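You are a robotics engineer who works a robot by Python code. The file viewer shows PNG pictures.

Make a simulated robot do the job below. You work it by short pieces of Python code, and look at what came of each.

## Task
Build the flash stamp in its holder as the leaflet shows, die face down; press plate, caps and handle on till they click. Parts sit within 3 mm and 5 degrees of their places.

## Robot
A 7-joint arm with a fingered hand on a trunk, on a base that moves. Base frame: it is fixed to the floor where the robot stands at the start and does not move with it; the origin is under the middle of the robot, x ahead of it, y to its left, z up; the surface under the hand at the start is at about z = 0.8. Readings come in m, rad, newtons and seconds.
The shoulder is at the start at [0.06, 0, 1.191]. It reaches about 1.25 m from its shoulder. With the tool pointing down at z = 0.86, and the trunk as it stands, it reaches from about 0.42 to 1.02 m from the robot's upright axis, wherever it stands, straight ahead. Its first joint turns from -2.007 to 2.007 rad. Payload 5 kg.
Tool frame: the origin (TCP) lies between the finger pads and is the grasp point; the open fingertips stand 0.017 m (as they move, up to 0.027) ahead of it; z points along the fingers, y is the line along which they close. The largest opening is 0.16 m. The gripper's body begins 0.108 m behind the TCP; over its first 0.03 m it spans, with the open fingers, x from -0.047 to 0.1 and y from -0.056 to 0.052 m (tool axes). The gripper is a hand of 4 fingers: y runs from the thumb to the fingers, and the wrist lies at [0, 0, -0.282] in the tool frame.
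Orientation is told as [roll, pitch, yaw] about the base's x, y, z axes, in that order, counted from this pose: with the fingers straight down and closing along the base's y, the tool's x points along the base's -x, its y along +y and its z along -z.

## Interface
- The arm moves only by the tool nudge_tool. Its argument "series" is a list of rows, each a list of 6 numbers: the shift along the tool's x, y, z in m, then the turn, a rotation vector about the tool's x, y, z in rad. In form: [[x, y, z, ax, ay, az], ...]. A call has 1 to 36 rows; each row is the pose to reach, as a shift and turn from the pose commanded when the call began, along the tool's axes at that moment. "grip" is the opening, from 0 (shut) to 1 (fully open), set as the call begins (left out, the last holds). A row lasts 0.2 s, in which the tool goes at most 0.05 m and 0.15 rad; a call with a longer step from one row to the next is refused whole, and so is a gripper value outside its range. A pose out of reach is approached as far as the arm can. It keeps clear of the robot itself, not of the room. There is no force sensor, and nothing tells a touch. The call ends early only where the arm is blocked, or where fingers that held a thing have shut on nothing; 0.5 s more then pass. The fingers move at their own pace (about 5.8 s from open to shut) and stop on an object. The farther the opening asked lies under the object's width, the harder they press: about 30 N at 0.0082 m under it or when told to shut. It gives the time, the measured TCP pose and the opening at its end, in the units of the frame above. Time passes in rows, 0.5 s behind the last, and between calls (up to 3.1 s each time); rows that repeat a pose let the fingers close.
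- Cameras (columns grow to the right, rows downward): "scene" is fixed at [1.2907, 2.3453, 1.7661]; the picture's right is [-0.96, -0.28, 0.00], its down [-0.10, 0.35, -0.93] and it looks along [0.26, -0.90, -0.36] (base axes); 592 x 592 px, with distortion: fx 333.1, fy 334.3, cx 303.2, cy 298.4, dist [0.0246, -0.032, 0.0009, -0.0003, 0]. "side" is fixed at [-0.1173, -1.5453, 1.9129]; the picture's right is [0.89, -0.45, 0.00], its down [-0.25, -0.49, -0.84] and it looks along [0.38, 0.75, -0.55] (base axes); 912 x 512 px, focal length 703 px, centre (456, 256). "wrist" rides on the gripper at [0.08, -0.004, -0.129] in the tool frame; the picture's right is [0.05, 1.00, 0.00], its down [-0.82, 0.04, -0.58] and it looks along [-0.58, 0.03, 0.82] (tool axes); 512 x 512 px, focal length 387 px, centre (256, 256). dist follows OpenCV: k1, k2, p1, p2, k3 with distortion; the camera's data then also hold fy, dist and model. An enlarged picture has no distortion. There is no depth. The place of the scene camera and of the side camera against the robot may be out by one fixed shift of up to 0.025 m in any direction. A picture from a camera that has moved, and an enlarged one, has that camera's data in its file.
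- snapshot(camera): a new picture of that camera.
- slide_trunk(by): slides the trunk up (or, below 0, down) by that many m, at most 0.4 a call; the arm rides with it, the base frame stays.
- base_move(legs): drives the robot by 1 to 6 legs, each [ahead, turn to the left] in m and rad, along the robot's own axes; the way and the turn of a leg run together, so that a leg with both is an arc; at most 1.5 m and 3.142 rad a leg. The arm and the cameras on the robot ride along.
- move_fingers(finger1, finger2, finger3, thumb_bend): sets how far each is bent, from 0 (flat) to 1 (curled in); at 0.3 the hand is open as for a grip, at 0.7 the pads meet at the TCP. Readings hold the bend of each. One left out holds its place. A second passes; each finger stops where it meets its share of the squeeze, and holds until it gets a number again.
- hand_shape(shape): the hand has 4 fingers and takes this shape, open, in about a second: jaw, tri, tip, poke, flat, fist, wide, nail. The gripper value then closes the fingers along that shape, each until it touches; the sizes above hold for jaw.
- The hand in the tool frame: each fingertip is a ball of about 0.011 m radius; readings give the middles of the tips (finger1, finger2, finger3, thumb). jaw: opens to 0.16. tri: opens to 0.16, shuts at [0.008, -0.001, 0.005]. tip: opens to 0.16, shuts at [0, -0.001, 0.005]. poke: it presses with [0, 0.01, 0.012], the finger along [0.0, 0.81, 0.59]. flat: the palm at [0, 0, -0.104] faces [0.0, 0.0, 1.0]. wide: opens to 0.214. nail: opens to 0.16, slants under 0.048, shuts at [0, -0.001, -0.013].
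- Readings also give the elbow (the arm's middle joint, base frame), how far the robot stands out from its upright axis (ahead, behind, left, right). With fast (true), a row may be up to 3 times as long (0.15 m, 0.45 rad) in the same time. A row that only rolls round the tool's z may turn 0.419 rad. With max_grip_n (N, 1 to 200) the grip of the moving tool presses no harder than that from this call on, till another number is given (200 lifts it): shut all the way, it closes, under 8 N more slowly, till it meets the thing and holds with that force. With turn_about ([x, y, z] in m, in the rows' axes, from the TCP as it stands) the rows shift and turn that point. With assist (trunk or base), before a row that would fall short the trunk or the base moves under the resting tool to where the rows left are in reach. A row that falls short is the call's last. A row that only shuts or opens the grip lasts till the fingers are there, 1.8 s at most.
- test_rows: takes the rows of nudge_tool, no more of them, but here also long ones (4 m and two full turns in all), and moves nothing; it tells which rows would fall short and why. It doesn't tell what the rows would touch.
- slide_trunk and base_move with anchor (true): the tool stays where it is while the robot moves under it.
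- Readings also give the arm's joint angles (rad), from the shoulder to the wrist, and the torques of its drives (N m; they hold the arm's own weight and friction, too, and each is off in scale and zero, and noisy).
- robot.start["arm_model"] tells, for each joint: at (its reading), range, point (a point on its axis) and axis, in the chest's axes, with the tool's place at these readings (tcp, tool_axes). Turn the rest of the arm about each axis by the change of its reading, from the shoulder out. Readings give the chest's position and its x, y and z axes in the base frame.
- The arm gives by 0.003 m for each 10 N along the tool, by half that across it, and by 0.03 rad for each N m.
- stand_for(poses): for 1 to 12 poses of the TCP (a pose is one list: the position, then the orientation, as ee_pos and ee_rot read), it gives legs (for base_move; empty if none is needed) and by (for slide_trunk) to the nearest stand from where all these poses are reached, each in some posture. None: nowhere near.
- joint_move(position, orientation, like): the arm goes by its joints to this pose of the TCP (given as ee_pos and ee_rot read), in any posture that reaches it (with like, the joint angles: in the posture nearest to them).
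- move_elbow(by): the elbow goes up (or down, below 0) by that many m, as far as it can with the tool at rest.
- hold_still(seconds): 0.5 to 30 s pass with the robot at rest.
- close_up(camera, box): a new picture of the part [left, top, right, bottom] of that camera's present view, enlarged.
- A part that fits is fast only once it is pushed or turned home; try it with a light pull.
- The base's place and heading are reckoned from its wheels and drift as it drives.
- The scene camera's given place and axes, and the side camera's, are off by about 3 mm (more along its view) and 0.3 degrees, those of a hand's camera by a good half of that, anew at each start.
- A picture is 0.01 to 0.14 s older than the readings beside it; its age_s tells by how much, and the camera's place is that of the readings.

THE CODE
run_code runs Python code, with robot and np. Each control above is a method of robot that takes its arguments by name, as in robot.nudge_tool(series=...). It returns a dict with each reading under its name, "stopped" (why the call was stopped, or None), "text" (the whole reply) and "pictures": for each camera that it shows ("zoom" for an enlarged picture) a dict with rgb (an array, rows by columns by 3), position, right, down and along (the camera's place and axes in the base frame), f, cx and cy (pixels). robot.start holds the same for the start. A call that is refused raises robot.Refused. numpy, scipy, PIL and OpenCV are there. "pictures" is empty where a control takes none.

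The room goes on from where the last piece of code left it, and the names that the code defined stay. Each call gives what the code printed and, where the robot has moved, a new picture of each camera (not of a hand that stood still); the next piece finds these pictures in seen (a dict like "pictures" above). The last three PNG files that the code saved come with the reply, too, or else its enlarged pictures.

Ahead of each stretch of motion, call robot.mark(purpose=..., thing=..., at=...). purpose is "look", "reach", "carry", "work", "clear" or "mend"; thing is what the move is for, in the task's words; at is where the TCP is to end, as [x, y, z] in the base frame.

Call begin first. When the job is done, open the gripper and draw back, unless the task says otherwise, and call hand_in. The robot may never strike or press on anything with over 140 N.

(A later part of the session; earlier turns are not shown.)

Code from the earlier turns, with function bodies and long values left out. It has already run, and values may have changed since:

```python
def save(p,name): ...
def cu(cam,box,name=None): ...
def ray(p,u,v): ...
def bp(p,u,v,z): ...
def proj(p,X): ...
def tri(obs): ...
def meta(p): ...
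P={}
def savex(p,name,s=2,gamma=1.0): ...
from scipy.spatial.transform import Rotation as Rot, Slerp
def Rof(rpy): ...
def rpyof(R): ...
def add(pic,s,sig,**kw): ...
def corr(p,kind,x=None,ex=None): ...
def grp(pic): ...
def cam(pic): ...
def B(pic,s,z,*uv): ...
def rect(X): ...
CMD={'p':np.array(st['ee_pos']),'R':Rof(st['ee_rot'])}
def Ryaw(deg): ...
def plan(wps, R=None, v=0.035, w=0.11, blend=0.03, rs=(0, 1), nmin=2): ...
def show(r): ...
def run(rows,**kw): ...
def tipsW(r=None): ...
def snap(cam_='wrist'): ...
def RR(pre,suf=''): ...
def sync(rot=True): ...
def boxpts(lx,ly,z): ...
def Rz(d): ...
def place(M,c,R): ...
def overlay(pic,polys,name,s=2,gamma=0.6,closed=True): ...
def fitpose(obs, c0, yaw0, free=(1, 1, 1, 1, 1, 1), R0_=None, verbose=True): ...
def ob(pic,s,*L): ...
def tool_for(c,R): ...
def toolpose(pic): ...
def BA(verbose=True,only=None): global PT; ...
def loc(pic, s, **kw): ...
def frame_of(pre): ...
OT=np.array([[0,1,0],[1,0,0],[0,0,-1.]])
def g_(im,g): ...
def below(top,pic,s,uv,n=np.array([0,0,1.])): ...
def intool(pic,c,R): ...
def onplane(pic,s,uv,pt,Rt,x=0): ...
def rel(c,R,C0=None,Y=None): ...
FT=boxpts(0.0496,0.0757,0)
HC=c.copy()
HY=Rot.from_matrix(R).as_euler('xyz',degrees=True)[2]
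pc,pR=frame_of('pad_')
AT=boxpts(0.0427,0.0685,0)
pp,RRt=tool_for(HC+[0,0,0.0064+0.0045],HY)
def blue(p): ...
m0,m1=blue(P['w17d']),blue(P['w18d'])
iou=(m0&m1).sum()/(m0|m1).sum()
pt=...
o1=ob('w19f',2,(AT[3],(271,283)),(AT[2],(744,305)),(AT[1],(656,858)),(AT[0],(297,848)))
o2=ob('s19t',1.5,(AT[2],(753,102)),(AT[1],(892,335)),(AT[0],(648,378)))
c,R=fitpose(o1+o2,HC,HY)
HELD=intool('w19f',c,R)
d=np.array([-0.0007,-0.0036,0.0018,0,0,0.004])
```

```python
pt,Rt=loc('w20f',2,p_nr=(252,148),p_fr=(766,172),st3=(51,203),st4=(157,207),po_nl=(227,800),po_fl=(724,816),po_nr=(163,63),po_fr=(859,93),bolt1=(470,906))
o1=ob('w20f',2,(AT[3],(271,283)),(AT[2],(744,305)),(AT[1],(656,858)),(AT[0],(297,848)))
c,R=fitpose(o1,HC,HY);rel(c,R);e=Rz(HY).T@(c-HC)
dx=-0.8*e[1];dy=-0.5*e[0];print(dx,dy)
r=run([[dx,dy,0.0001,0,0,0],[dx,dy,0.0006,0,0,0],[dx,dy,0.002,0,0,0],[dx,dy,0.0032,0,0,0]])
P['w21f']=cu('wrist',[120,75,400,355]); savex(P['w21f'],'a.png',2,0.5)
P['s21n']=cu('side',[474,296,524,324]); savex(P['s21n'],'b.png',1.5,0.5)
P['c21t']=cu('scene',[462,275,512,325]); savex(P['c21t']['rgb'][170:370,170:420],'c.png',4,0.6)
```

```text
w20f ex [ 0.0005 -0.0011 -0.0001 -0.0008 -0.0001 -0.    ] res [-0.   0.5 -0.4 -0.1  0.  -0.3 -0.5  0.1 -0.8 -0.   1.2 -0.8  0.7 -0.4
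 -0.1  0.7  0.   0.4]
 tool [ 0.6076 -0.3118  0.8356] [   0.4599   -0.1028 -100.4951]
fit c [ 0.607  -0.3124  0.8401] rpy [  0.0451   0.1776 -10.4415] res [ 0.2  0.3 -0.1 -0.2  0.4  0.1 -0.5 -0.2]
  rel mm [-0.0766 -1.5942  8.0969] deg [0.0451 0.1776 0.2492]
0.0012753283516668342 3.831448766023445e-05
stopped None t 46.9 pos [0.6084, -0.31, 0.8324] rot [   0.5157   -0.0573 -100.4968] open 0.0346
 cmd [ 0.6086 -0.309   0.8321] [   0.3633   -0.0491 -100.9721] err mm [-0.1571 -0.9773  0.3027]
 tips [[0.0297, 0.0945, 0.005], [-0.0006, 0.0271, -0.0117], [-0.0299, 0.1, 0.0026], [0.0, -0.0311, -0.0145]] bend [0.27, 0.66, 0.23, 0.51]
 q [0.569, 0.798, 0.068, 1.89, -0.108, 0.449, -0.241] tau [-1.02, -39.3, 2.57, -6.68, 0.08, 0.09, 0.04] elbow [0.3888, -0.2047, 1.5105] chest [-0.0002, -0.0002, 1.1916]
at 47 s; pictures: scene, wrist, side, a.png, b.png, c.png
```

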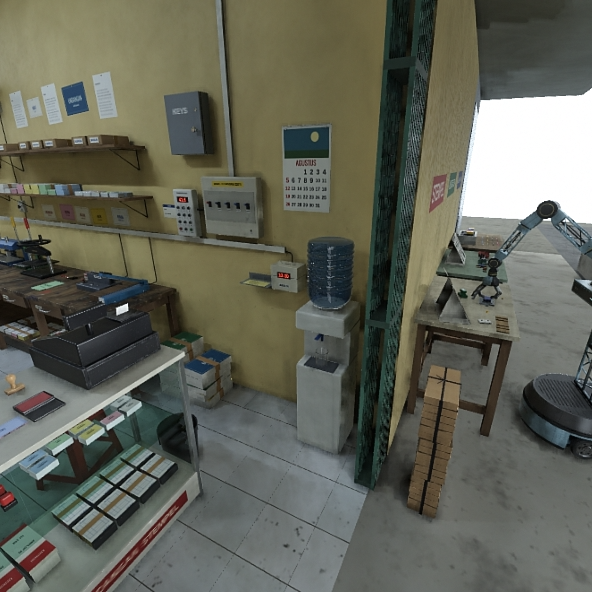

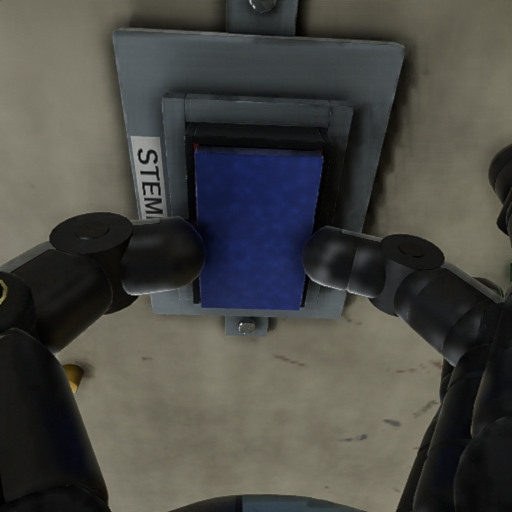

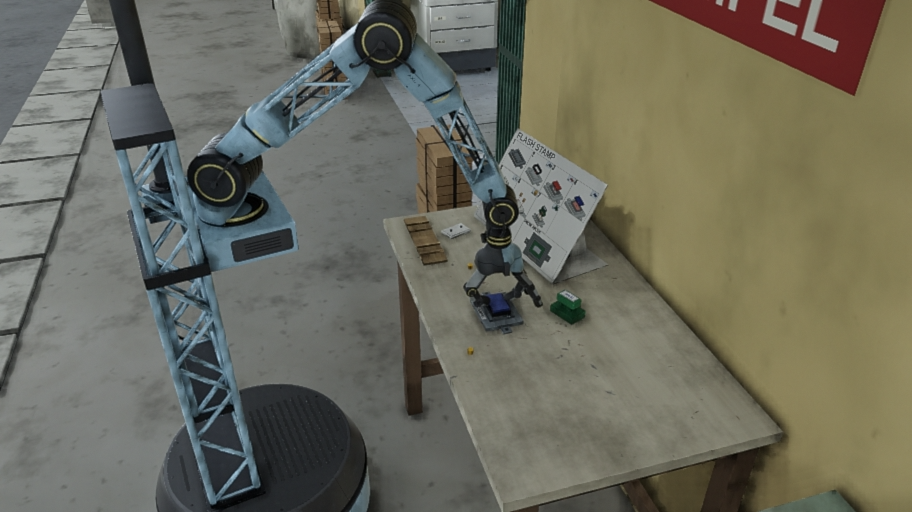

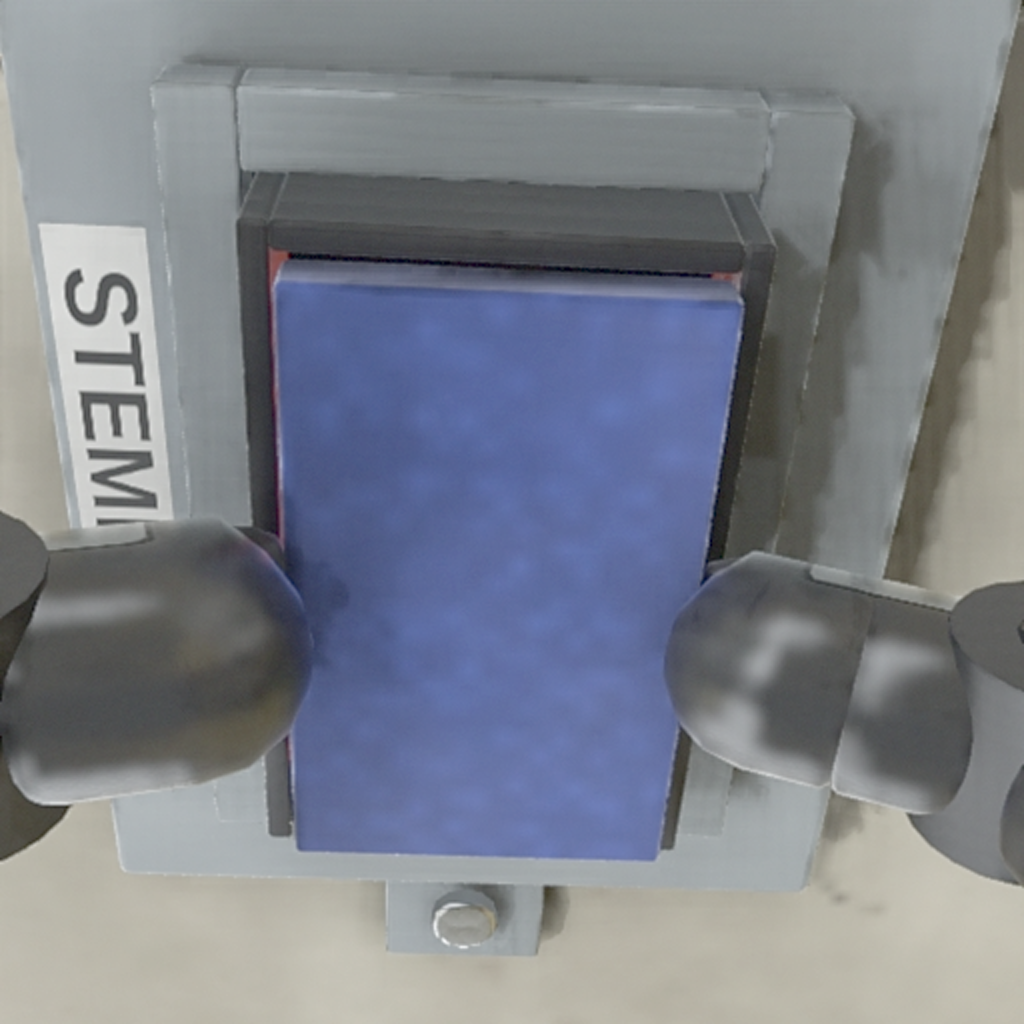

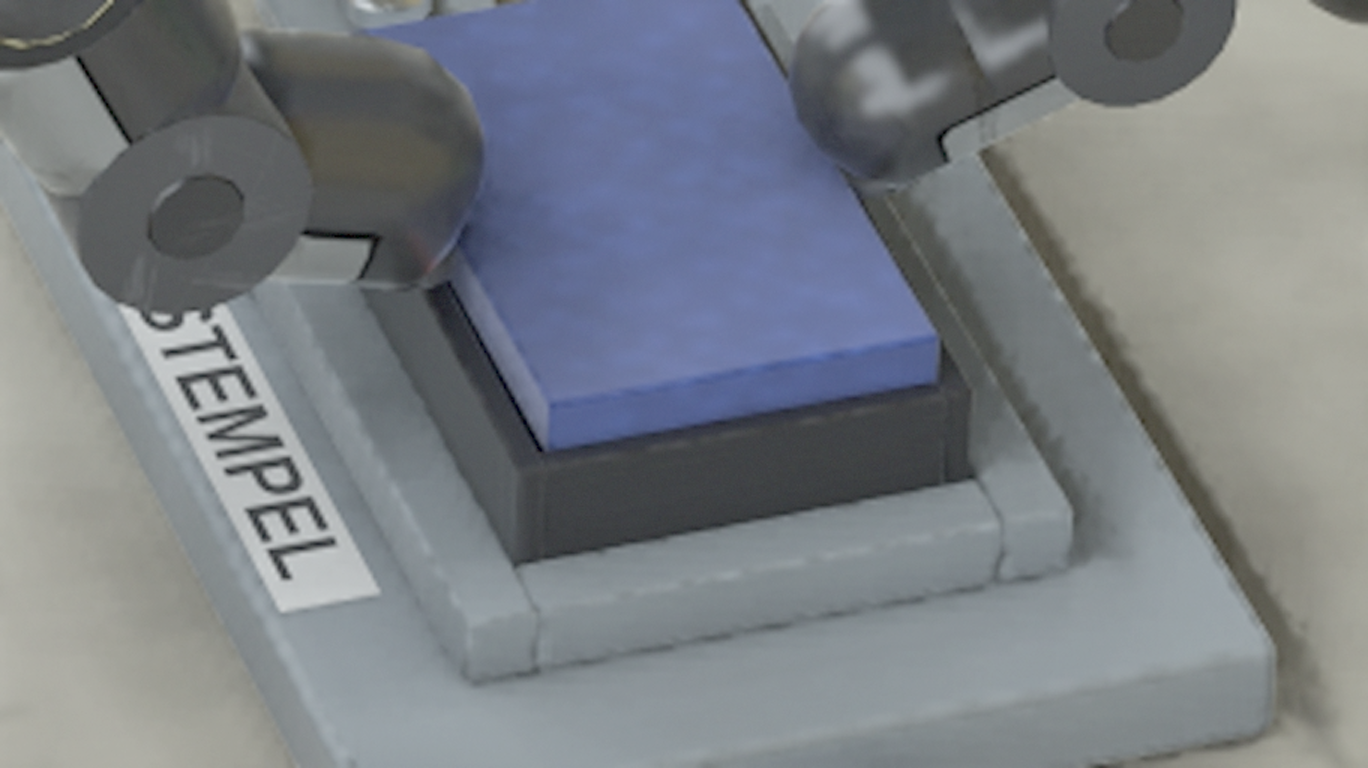

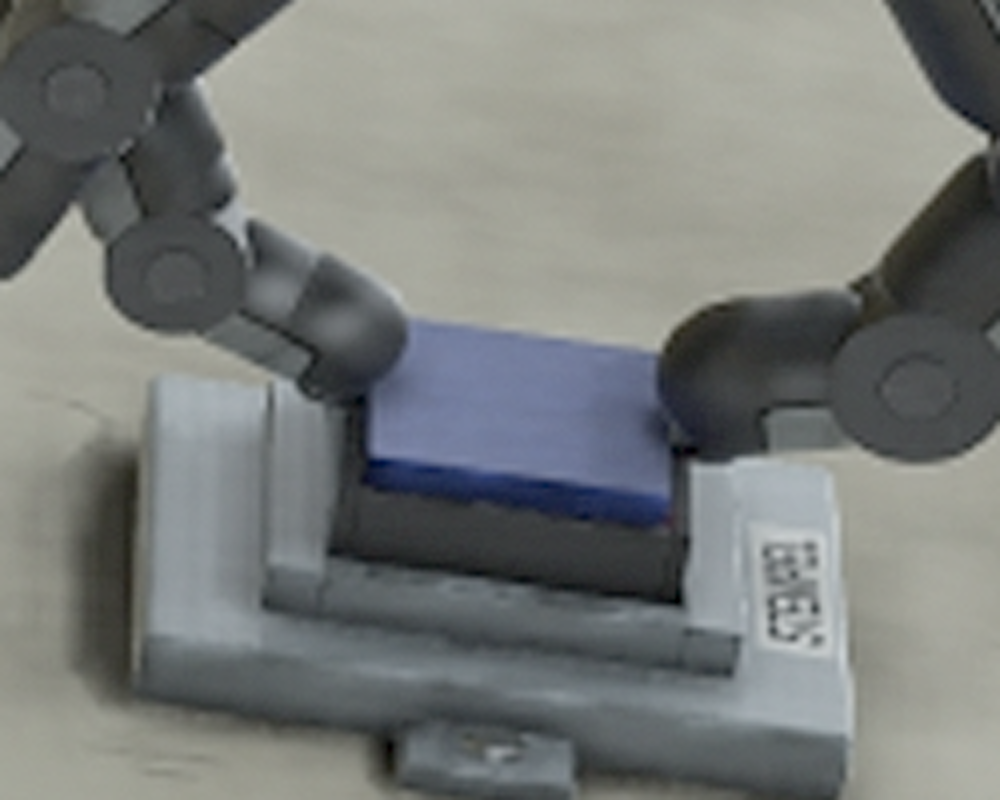

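```python
r=run([[0.0006,-0.0001,0.0001,0,0,0],[0.0006,-0.0001,0.001,0,0,0]])
P['w22f']=cu('wrist',[120,75,400,355]); savex(P['w22f'],'c.png',2,0.5)
robot.mark(purpose='clear',thing='pad',at=(CMD['p']+[0,0,0.032]).tolist())
r=run([[0,0,0,0,0,0],[0,0,-0.0004,0,0,0],[0,0,-0.001,0,0,0],[0,0,-0.003,0,0,0],[0,0,-0.012,0,0,0],[0,0,-0.024,0,0,0],[0,0,-0.032,0,0,0]],grip=0.047/0.16)
P['w23f']=cu('wrist',[120,35,400,315]); savex(P['w23f'],'a.png',2,0.5)
P['s23n']=cu('side',[452,284,542,335]); savex(P['s23n'],'b.png',1.5,0.5)
```

```text
stopped None t 47.5 pos [0.6079, -0.3105, 0.83] rot [   0.4011   -0.0573 -100.4968] open 0.0346
 cmd [ 0.6086 -0.3084  0.8311] [   0.3633   -0.0491 -100.9721] err mm [-0.6792 -2.0833 -1.0962]
 tips [[0.0297, 0.0945, 0.005], [-0.0006, 0.0271, -0.0117], [-0.0299, 0.1, 0.0026], [0.0, -0.0311, -0.0145]] bend [0.27, 0.66, 0.23, 0.51]
 q [0.567, 0.799, 0.066, 1.894, -0.108, 0.445, -0.241] tau [-0.47, -39.65, 2.85, -7.45, 0.07, 0.22, 0.02] elbow [0.3876, -0.2033, 1.5087] chest [0.0, -0.0003, 1.1915]
stopped None t 50.2 pos [0.6094, -0.3082, 0.8627] rot [   0.5157   -0.0573 -100.4968] open 0.0483
 cmd [ 0.6084 -0.3084  0.8631] [   0.3633   -0.0491 -100.9721] err mm [ 1.0148  0.1512 -0.3955]
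 tips [[0.0304, 0.124, -0.0154], [-0.0007, 0.034, -0.0122], [-0.0305, 0.1253, -0.0153], [-0.0007, -0.0355, -0.0132]] bend [0.02, 0.62, 0.02, 0.46]
 q [0.571, 0.744, 0.073, 1.902, -0.103, 0.49, -0.244] tau [-1.1, -39.1, 3.19, -7.9, 0.24, 0.26, -0.02] elbow [0.3723, -0.1974, 1.5273] chest [-0.0001, -0.0003, 1.1915]
at 50 s; pictures: scene, wrist, side, c.png, a.png, b.png
```

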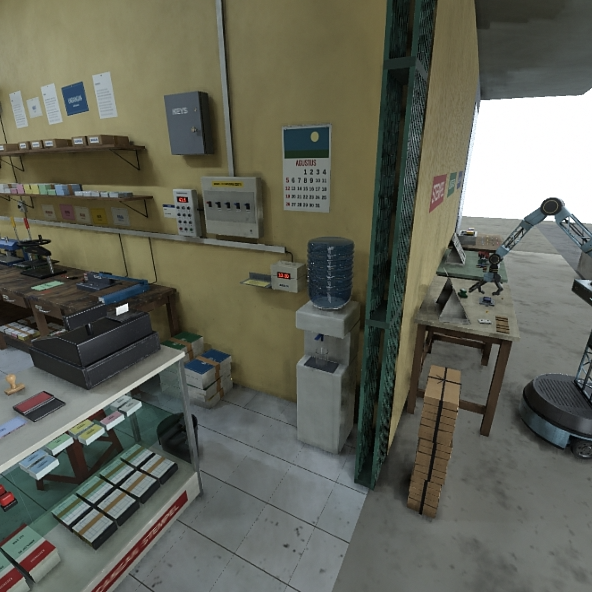

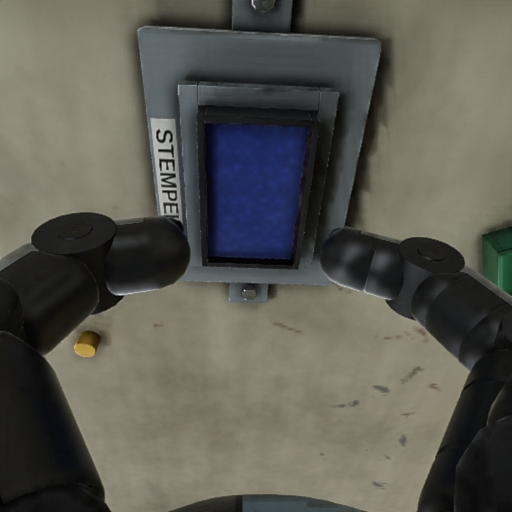

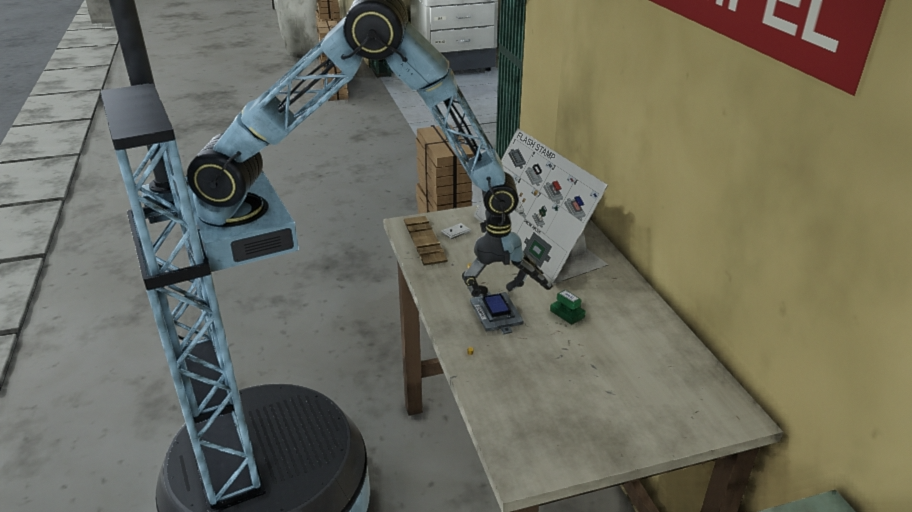

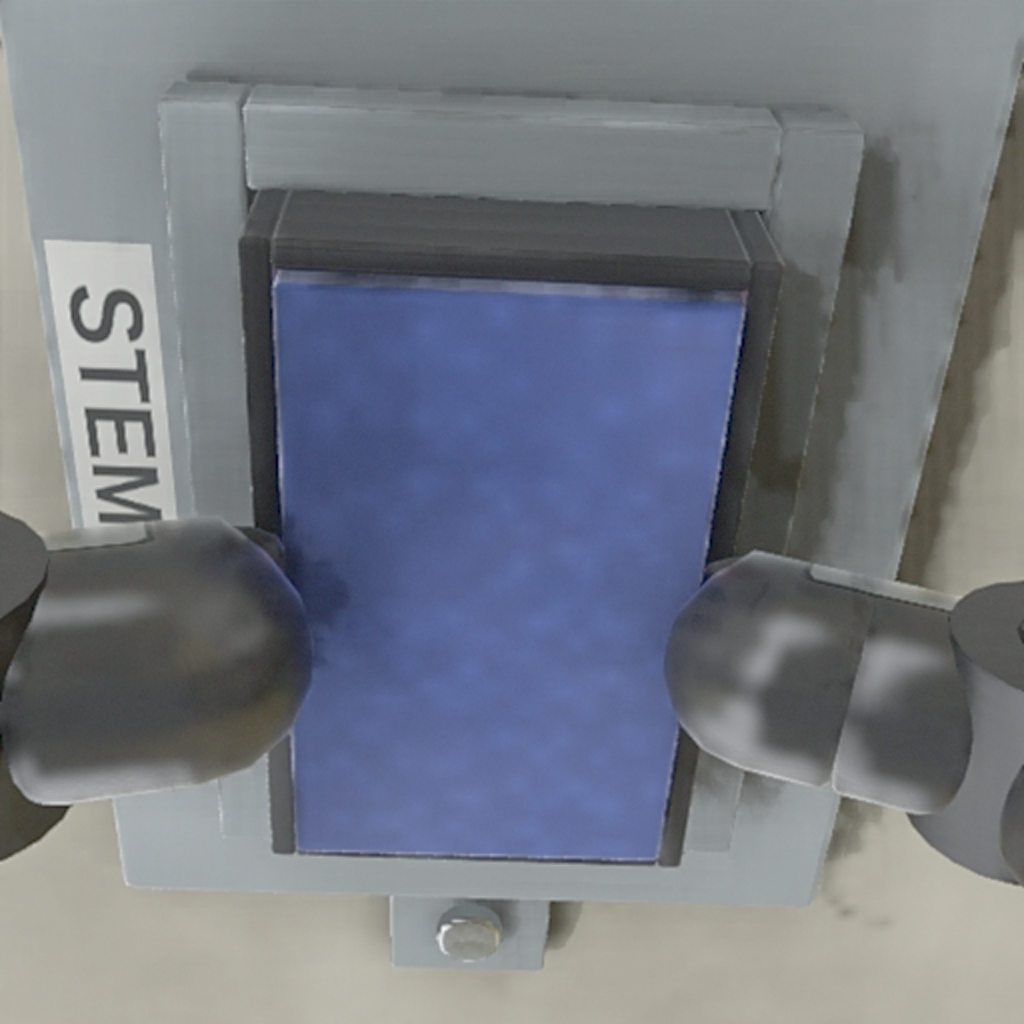

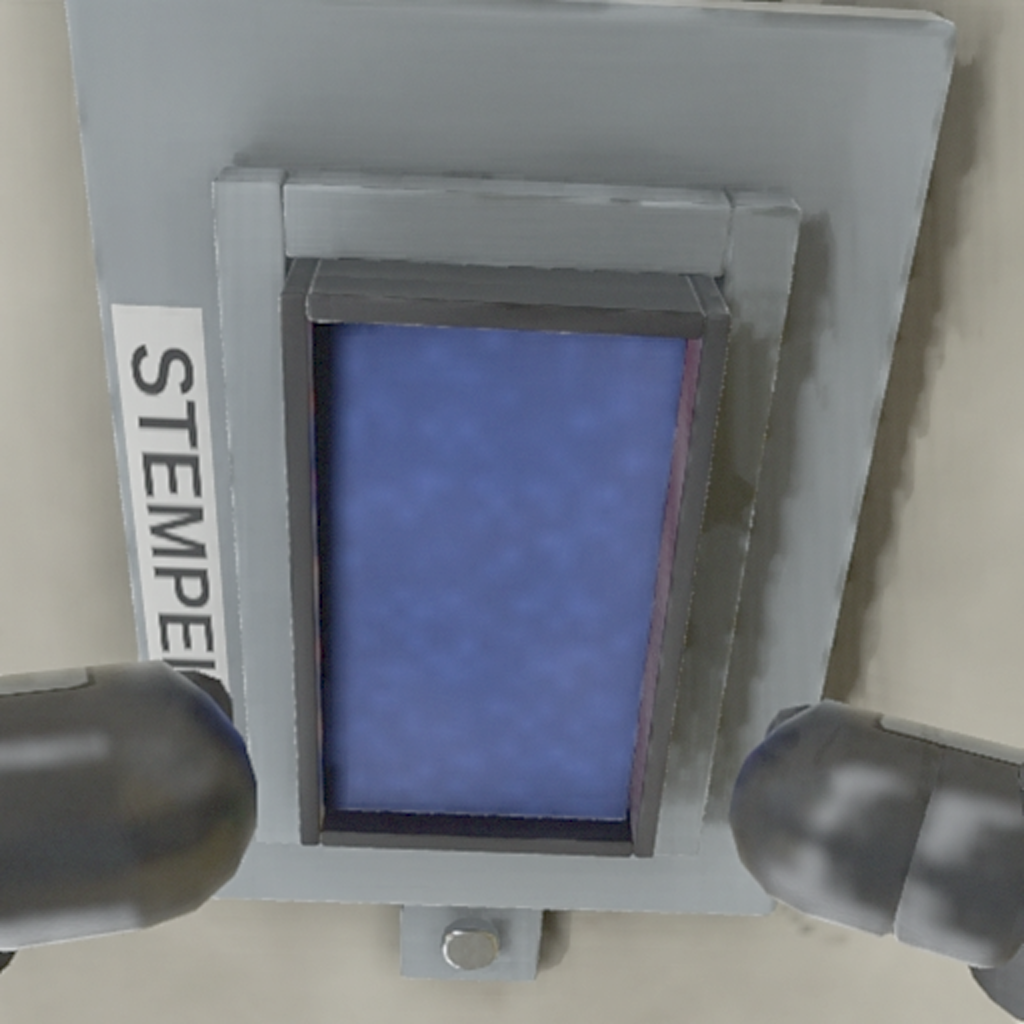

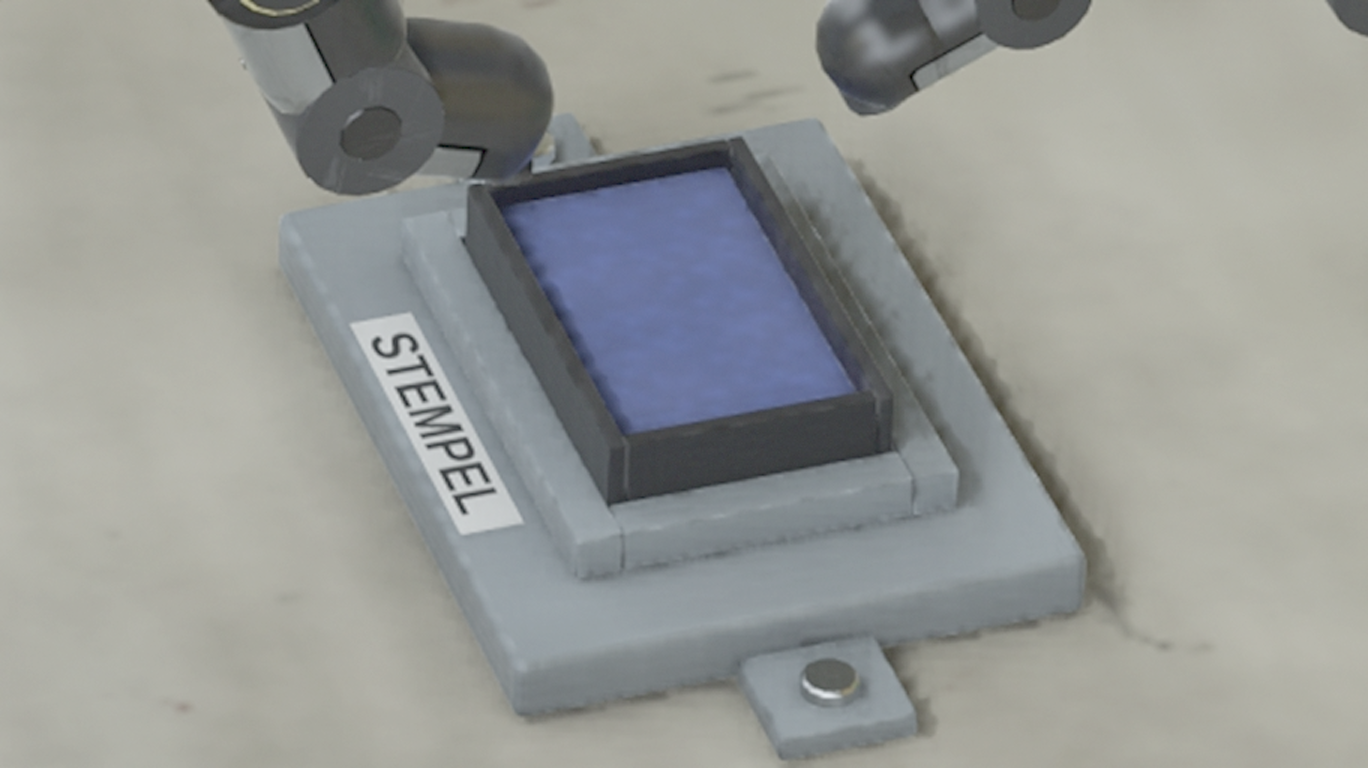

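```python
pt,Rt=loc('w23f',2,p_nr=(287,256),p_fr=(723,276),st3=(111,304),st4=(201,308),po_fl=(698,854),po_nr=(212,181),po_fr=(801,209),bolt1=(471,949))
c,R=fitpose(ob('w23f',2,(FT[3],(281,292)),(FT[2],(731,317)),(FT[1],(652,857)),(FT[0],(301,844))),HC,HY,(1,1,0,0,0,1));rel(c,R)
HC=c.copy();HY=Rot.from_matrix(R).as_euler('xyz',degrees=True)[2]
c,R=fitpose(ob('w23f',2,(AT[0],(326,809)),(AT[1],(627,821)))+ob('s23n',1.5,(AT[2],(725,166))),HC-[0,0,0.004],HY,(1,1,1,0,0,0));rel(c,R)
P['s23r']=cu('side',[395,205,485,255]); savex(P['s23r'],'b.png',1.5,0.8)
P['s23l']=cu('side',[520,255,610,305]); savex(P['s23l'],'a.png',1,0.8)
P['s0']=robot.start['pictures']['side'];print(B('s0',1,0.8012,(553,282),(475,216)))
```

```text
w23f ex [ 0.0003 -0.0001 -0.0003 -0.0005 -0.0002  0.0005] res [-0.5 -0.1 -0.2 -0.3  0.2 -0.   0.2  0.1  0.1  0.2  0.5  0.1 -0.1 -0.1
 -0.   0.1]
 tool [ 0.6081 -0.3086  0.8634] [   0.4922   -0.0715 -100.5029]
fit c [ 0.6073 -0.3109  0.832 ] rpy [  0.       0.     -10.6156] res [ 0.3  0.1 -0.1 -0.7 -0.1  0.5 -0.2  0.4]
  rel mm [ 0.0039 -0.0603  0.    ] deg [0.     0.     0.0752]
fit c [ 0.6071 -0.3104  0.8287] rpy [  0.       0.     -10.6156] res [-0.8 -0.1 -0.4 -0.3  1.1 -0.2]
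  rel mm [-0.3386  0.4292 -3.276 ] deg [0. 0. 0.]
[[ 0.8123 -0.2628  0.8012]
 [ 0.7926  0.1483  0.8012]]
at 50 s; pictures: b.png, a.png
```

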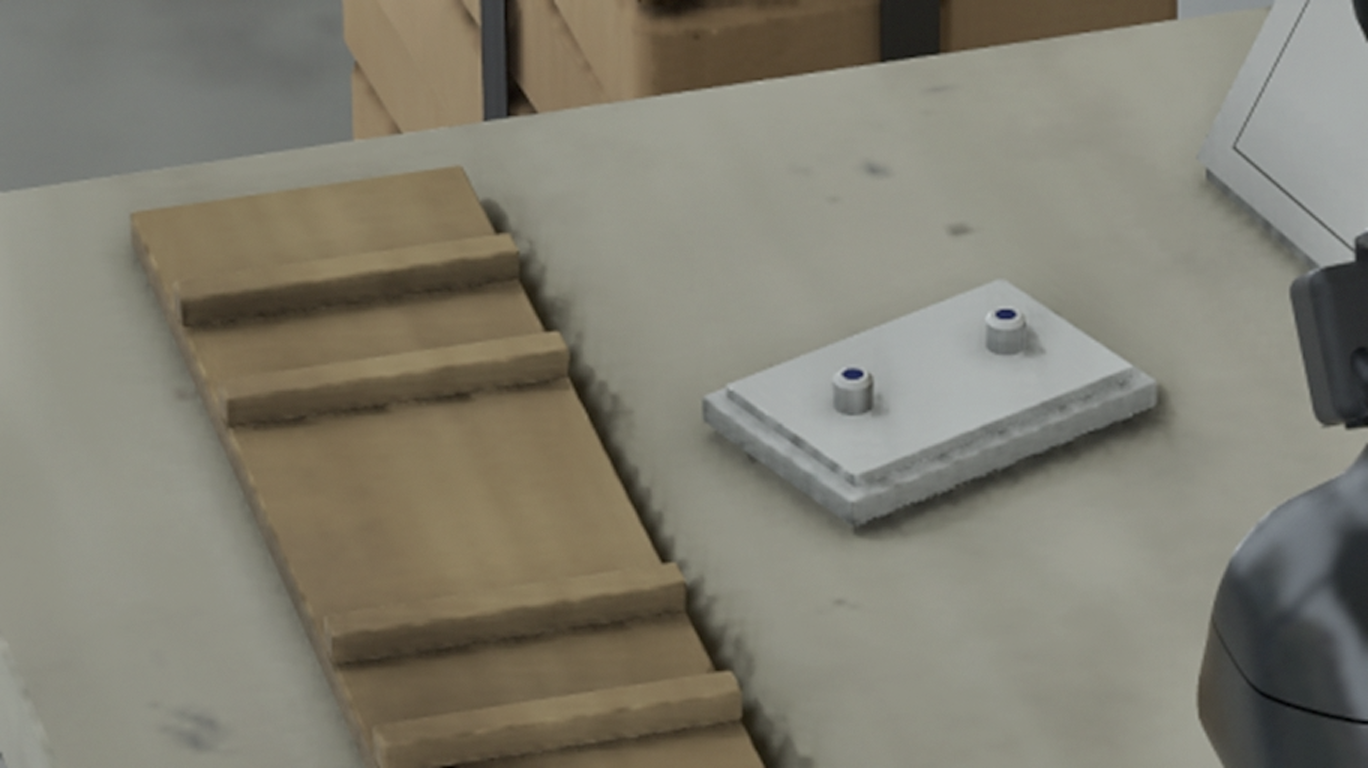

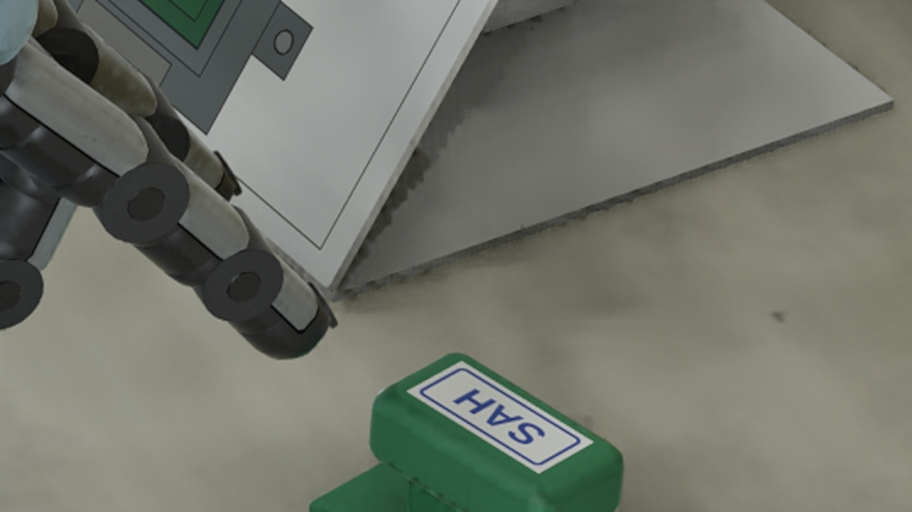

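```python
CMD['p']=pt.copy();CMD['R']=Rof(np.radians([0.38,0.15,-100.62]))
plc=np.array([0.6942,0.0854,0.8128]);plY=-79.7
tgt=plc+[0,0,0.0005]
rows=plan([CMD['p']+[0,0.05,0.03],tgt+[0,0,0.06],tgt],Rz(plY)@OT,v=0.035,blend=0.08,rs=(0.08,0.75))
print(robot.test_rows(series=rows.tolist())['text'])
robot.mark(purpose='reach',thing='plate',at=(plc+[0,0,-0.007]).tolist())
r=run(rows)
P['w24d']=cu('wrist',[140,90,380,330]); savex(P['w24d'],'a.png',2,0.9)
P['s24t']=cu('side',[415,203,505,253]); savex(P['s24t'],'b.png',1.5,0.6)
```

```text
every row is in reach
fingertips at the last pose, as now bent (base frame): [[0.745, -0.032, 0.827], [0.7, 0.051, 0.824], [0.686, -0.044, 0.828], [0.687, 0.12, 0.826]]
stopped None t 54.6 pos [0.6927, 0.0835, 0.8102] rot [   0.1719    0.2292 -169.5955] open 0.0483
 cmd [0.6942 0.0854 0.8133] [   0.     0.  -169.7] err mm [-1.5 -1.9 -3.1]
 tips [[0.0304, 0.124, -0.0154], [-0.0007, 0.034, -0.0122], [-0.0305, 0.1253, -0.0153], [-0.0007, -0.0355, -0.0132]] bend [0.02, 0.62, 0.02, 0.46]
 q [-0.312, 0.859, -0.232, 1.857, 0.391, 0.466, 1.197] tau [0.42, -40.17, -0.71, -6.48, 0.15, 0.16, -0.1] elbow [0.4494, 0.1162, 1.4824] chest [-0.0001, 0.0, 1.1915]
at 55 s; pictures: scene, wrist, side, a.png, b.png
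```

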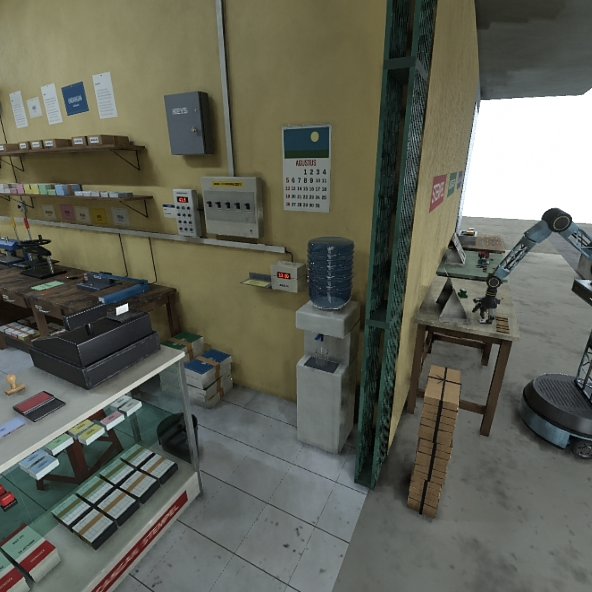

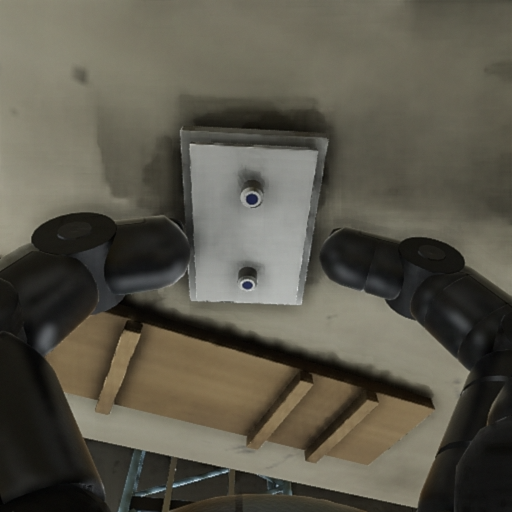

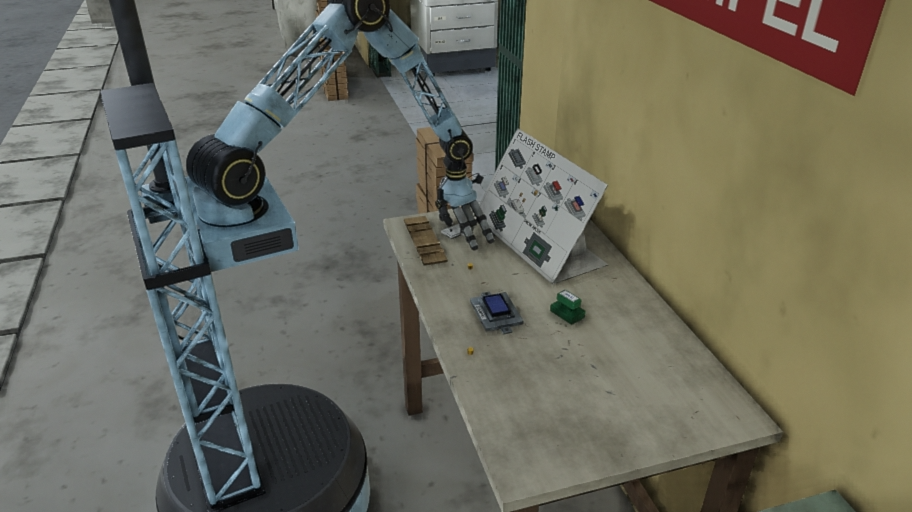

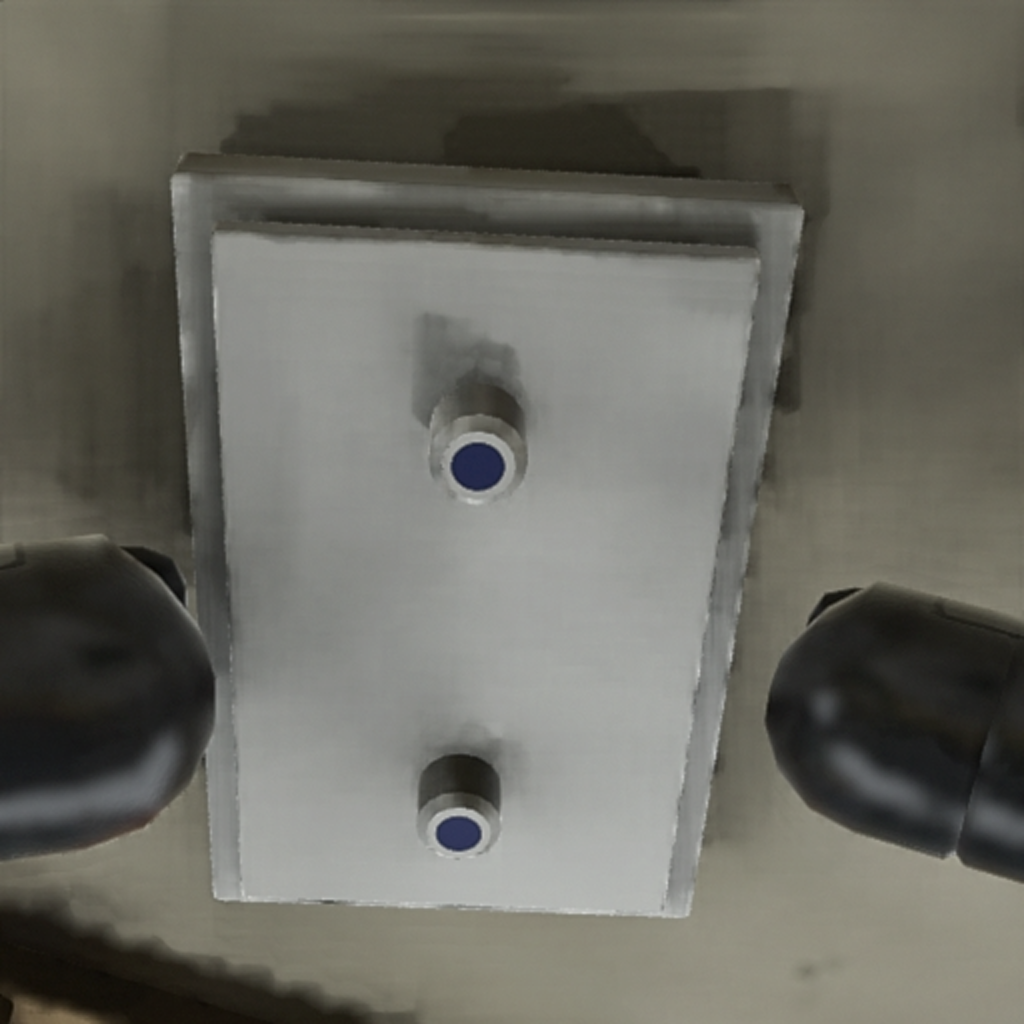

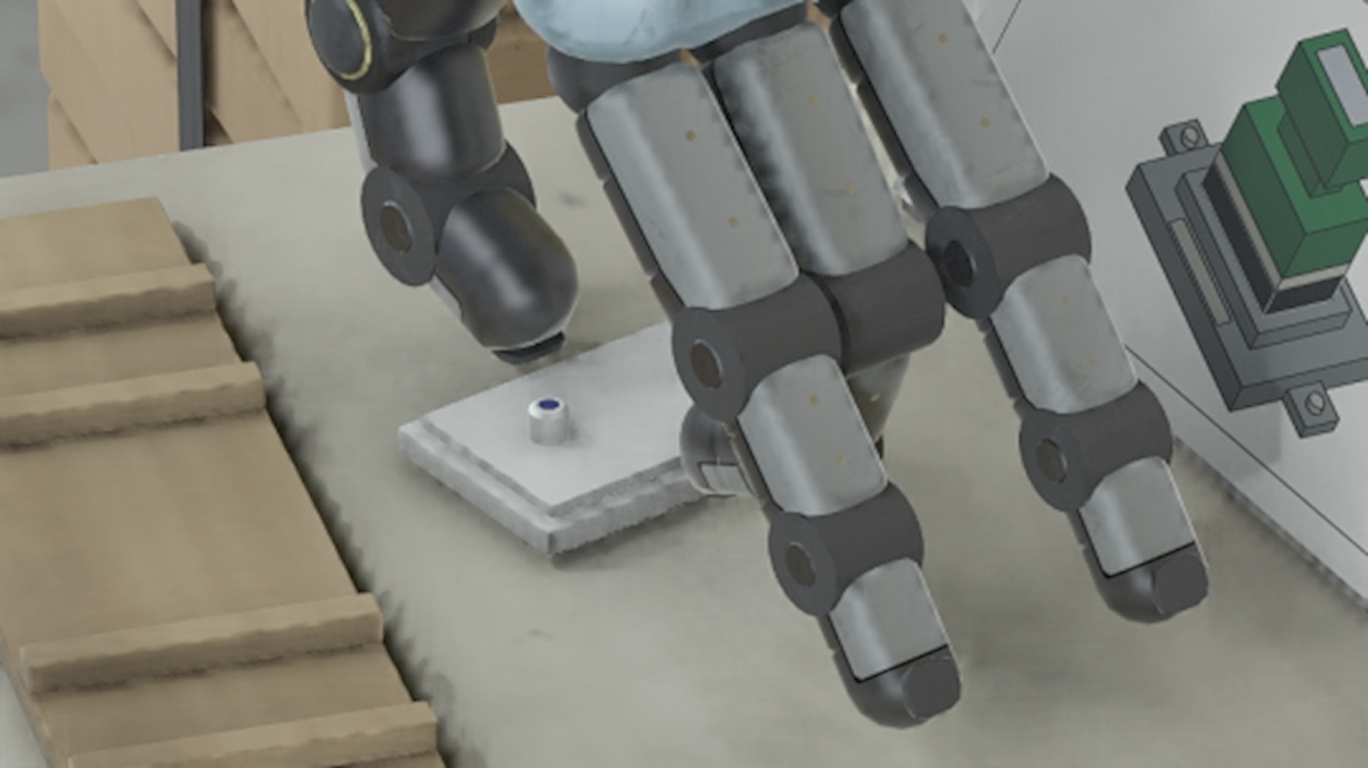

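```python
BT=boxpts(0.0432,0.0688,0);LT=boxpts(0.0496,0.0755,-0.0032);LB=boxpts(0.0496,0.0755,-0.0083)
N1=np.array([0,-0.019,0.0072]);N2=np.array([0,0.019,0.0072])
o1=ob('w24d',2,(BT[3],(212,235)),(BT[2],(761,261)),(BT[1],(665,915)),(BT[0],(242,899)),(LT[3],(170,175)),(LT[2],(805,207)),(LT[1],(690,917)),(LT[0],(214,900)),(N2,(478,467)),(N1,(458,833)))
c,R=fitpose(o1,plc,plY);h=intool('w24d',c,R)
c,R=fitpose(o1,plc,plY,(1,1,1,0,0,1));h=intool('w24d',c,R)
print(toolpose('w24d')[0],np.degrees(rpyof(toolpose('w24d')[1])))
```

```text
fit c [0.6942 0.0864 0.8131] rpy [  0.0726   0.0489 -79.6581] res [-1.3 -0.7  0.8  0.  -0.1 -0.7 -0.2 -0.4  0.9  0.1 -0.8  0.2 -0.6  0.4
  0.8  0.3  0.   0.1  0.6  0.8]
 in tool mm [ 0.6526 -2.2532 -2.1476] tilt [-0.0291  0.2594 -0.0728]
fit c [0.6942 0.0864 0.8131] rpy [  0.      0.    -79.652] res [-1.2 -0.8  0.7 -0.  -0.1 -0.6 -0.2 -0.4  1.   0.1 -0.9  0.2 -0.6  0.5
  0.9  0.3 -0.  -0.   0.5  0.8]
 in tool mm [ 0.6271 -2.2537 -2.0977] tilt [-0.1017  0.2105 -0.0666]
[0.694 0.084 0.811] [   0.2107    0.1015 -169.5854]
at 55 s; pictures: none, as the robot has not moved
```

```python
from scipy import ndimage as ndi
def dots(pic,X):
    a=P[pic]['rgb'].astype(float);out=[]
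    m=(a[...,2]-a[...,0]>18)&(a[...,0]<90)
    lab,n=ndi.label(m);cs=np.array(ndi.center_of_mass(m,lab,range(1,n+1)))[:,::-1]+0.5;ar=ndi.sum(m,lab,range(1,n+1))
    cs=cs[(ar>120)&(ar<4000)]
    for uv in proj(cam(pic),X): out.append(cs[np.argmin(np.linalg.norm(cs-uv,axis=1))])
    return out
print(np.array(dots('w24d',place(np.array([N1,N2]),c,R)))*2)
CMD['p']=toolpose('w24d')[0]
d=np.array([0.0006,-0.0016,0.0052])
r=run([np.r_[d*[1,1,0.25],0,0,0],np.r_[d,0,0,0]])
P['w25d']=cu('wrist',[140,90,380,330]); savex(P['w25d'],'a.png',2,0.9)
D=dots('w25d',place(np.array([N1,N2]),c,R))
c2,R2=fitpose([('w25d',N1,*D[0]),('w25d',N2,*D[1])],c,plY,(1,1,1,0,0,1));h=intool('w25d',c2,R2)
if -0.0081<h[0][2]<-0.0065:
    r=run([[0]*6],grip=0.034/0.16,max_grip_n=10)
    P['w26d']=cu('wrist',[140,90,380,330]); savex(P['w26d'],'a.png',2,0.9)
P['s26t']=cu('side',[415,203,505,253]); savex(P['s26t'],'b.png',1.5,0.6)
```

```text
[[458.6585 833.8502]
 [477.946  466.8488]]
stopped None t 55.4 pos [0.6958, 0.0879, 0.8067] rot [   0.1719    0.1146 -169.4809] open 0.0483
 cmd [0.6943 0.0857 0.8058] [   0.     0.  -169.7] err mm [1.5031 2.1903 0.9257]
 tips [[0.0304, 0.124, -0.0154], [-0.0007, 0.034, -0.0122], [-0.0305, 0.1253, -0.0153], [-0.0007, -0.0355, -0.0132]] bend [0.02, 0.62, 0.02, 0.46]
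 q [-0.316, 0.867, -0.23, 1.848, 0.393, 0.466, 1.203] tau [-1.15, -41.21, -1.5, -6.75, 0.06, 0.21, -0.17] elbow [0.4536, 0.1183, 1.4801] chest [-0.0001, 0.0002, 1.1915]
fit c [0.6937 0.0875 0.8138] rpy [  0.       0.     -79.8373] res [ 0. -0.  0. -0.]
 in tool mm [-1.4896  0.4766 -5.6483] tilt [-0.0679  0.169  -0.1762]
at 55 s; pictures: scene, wrist, side, a.png, b.png
```

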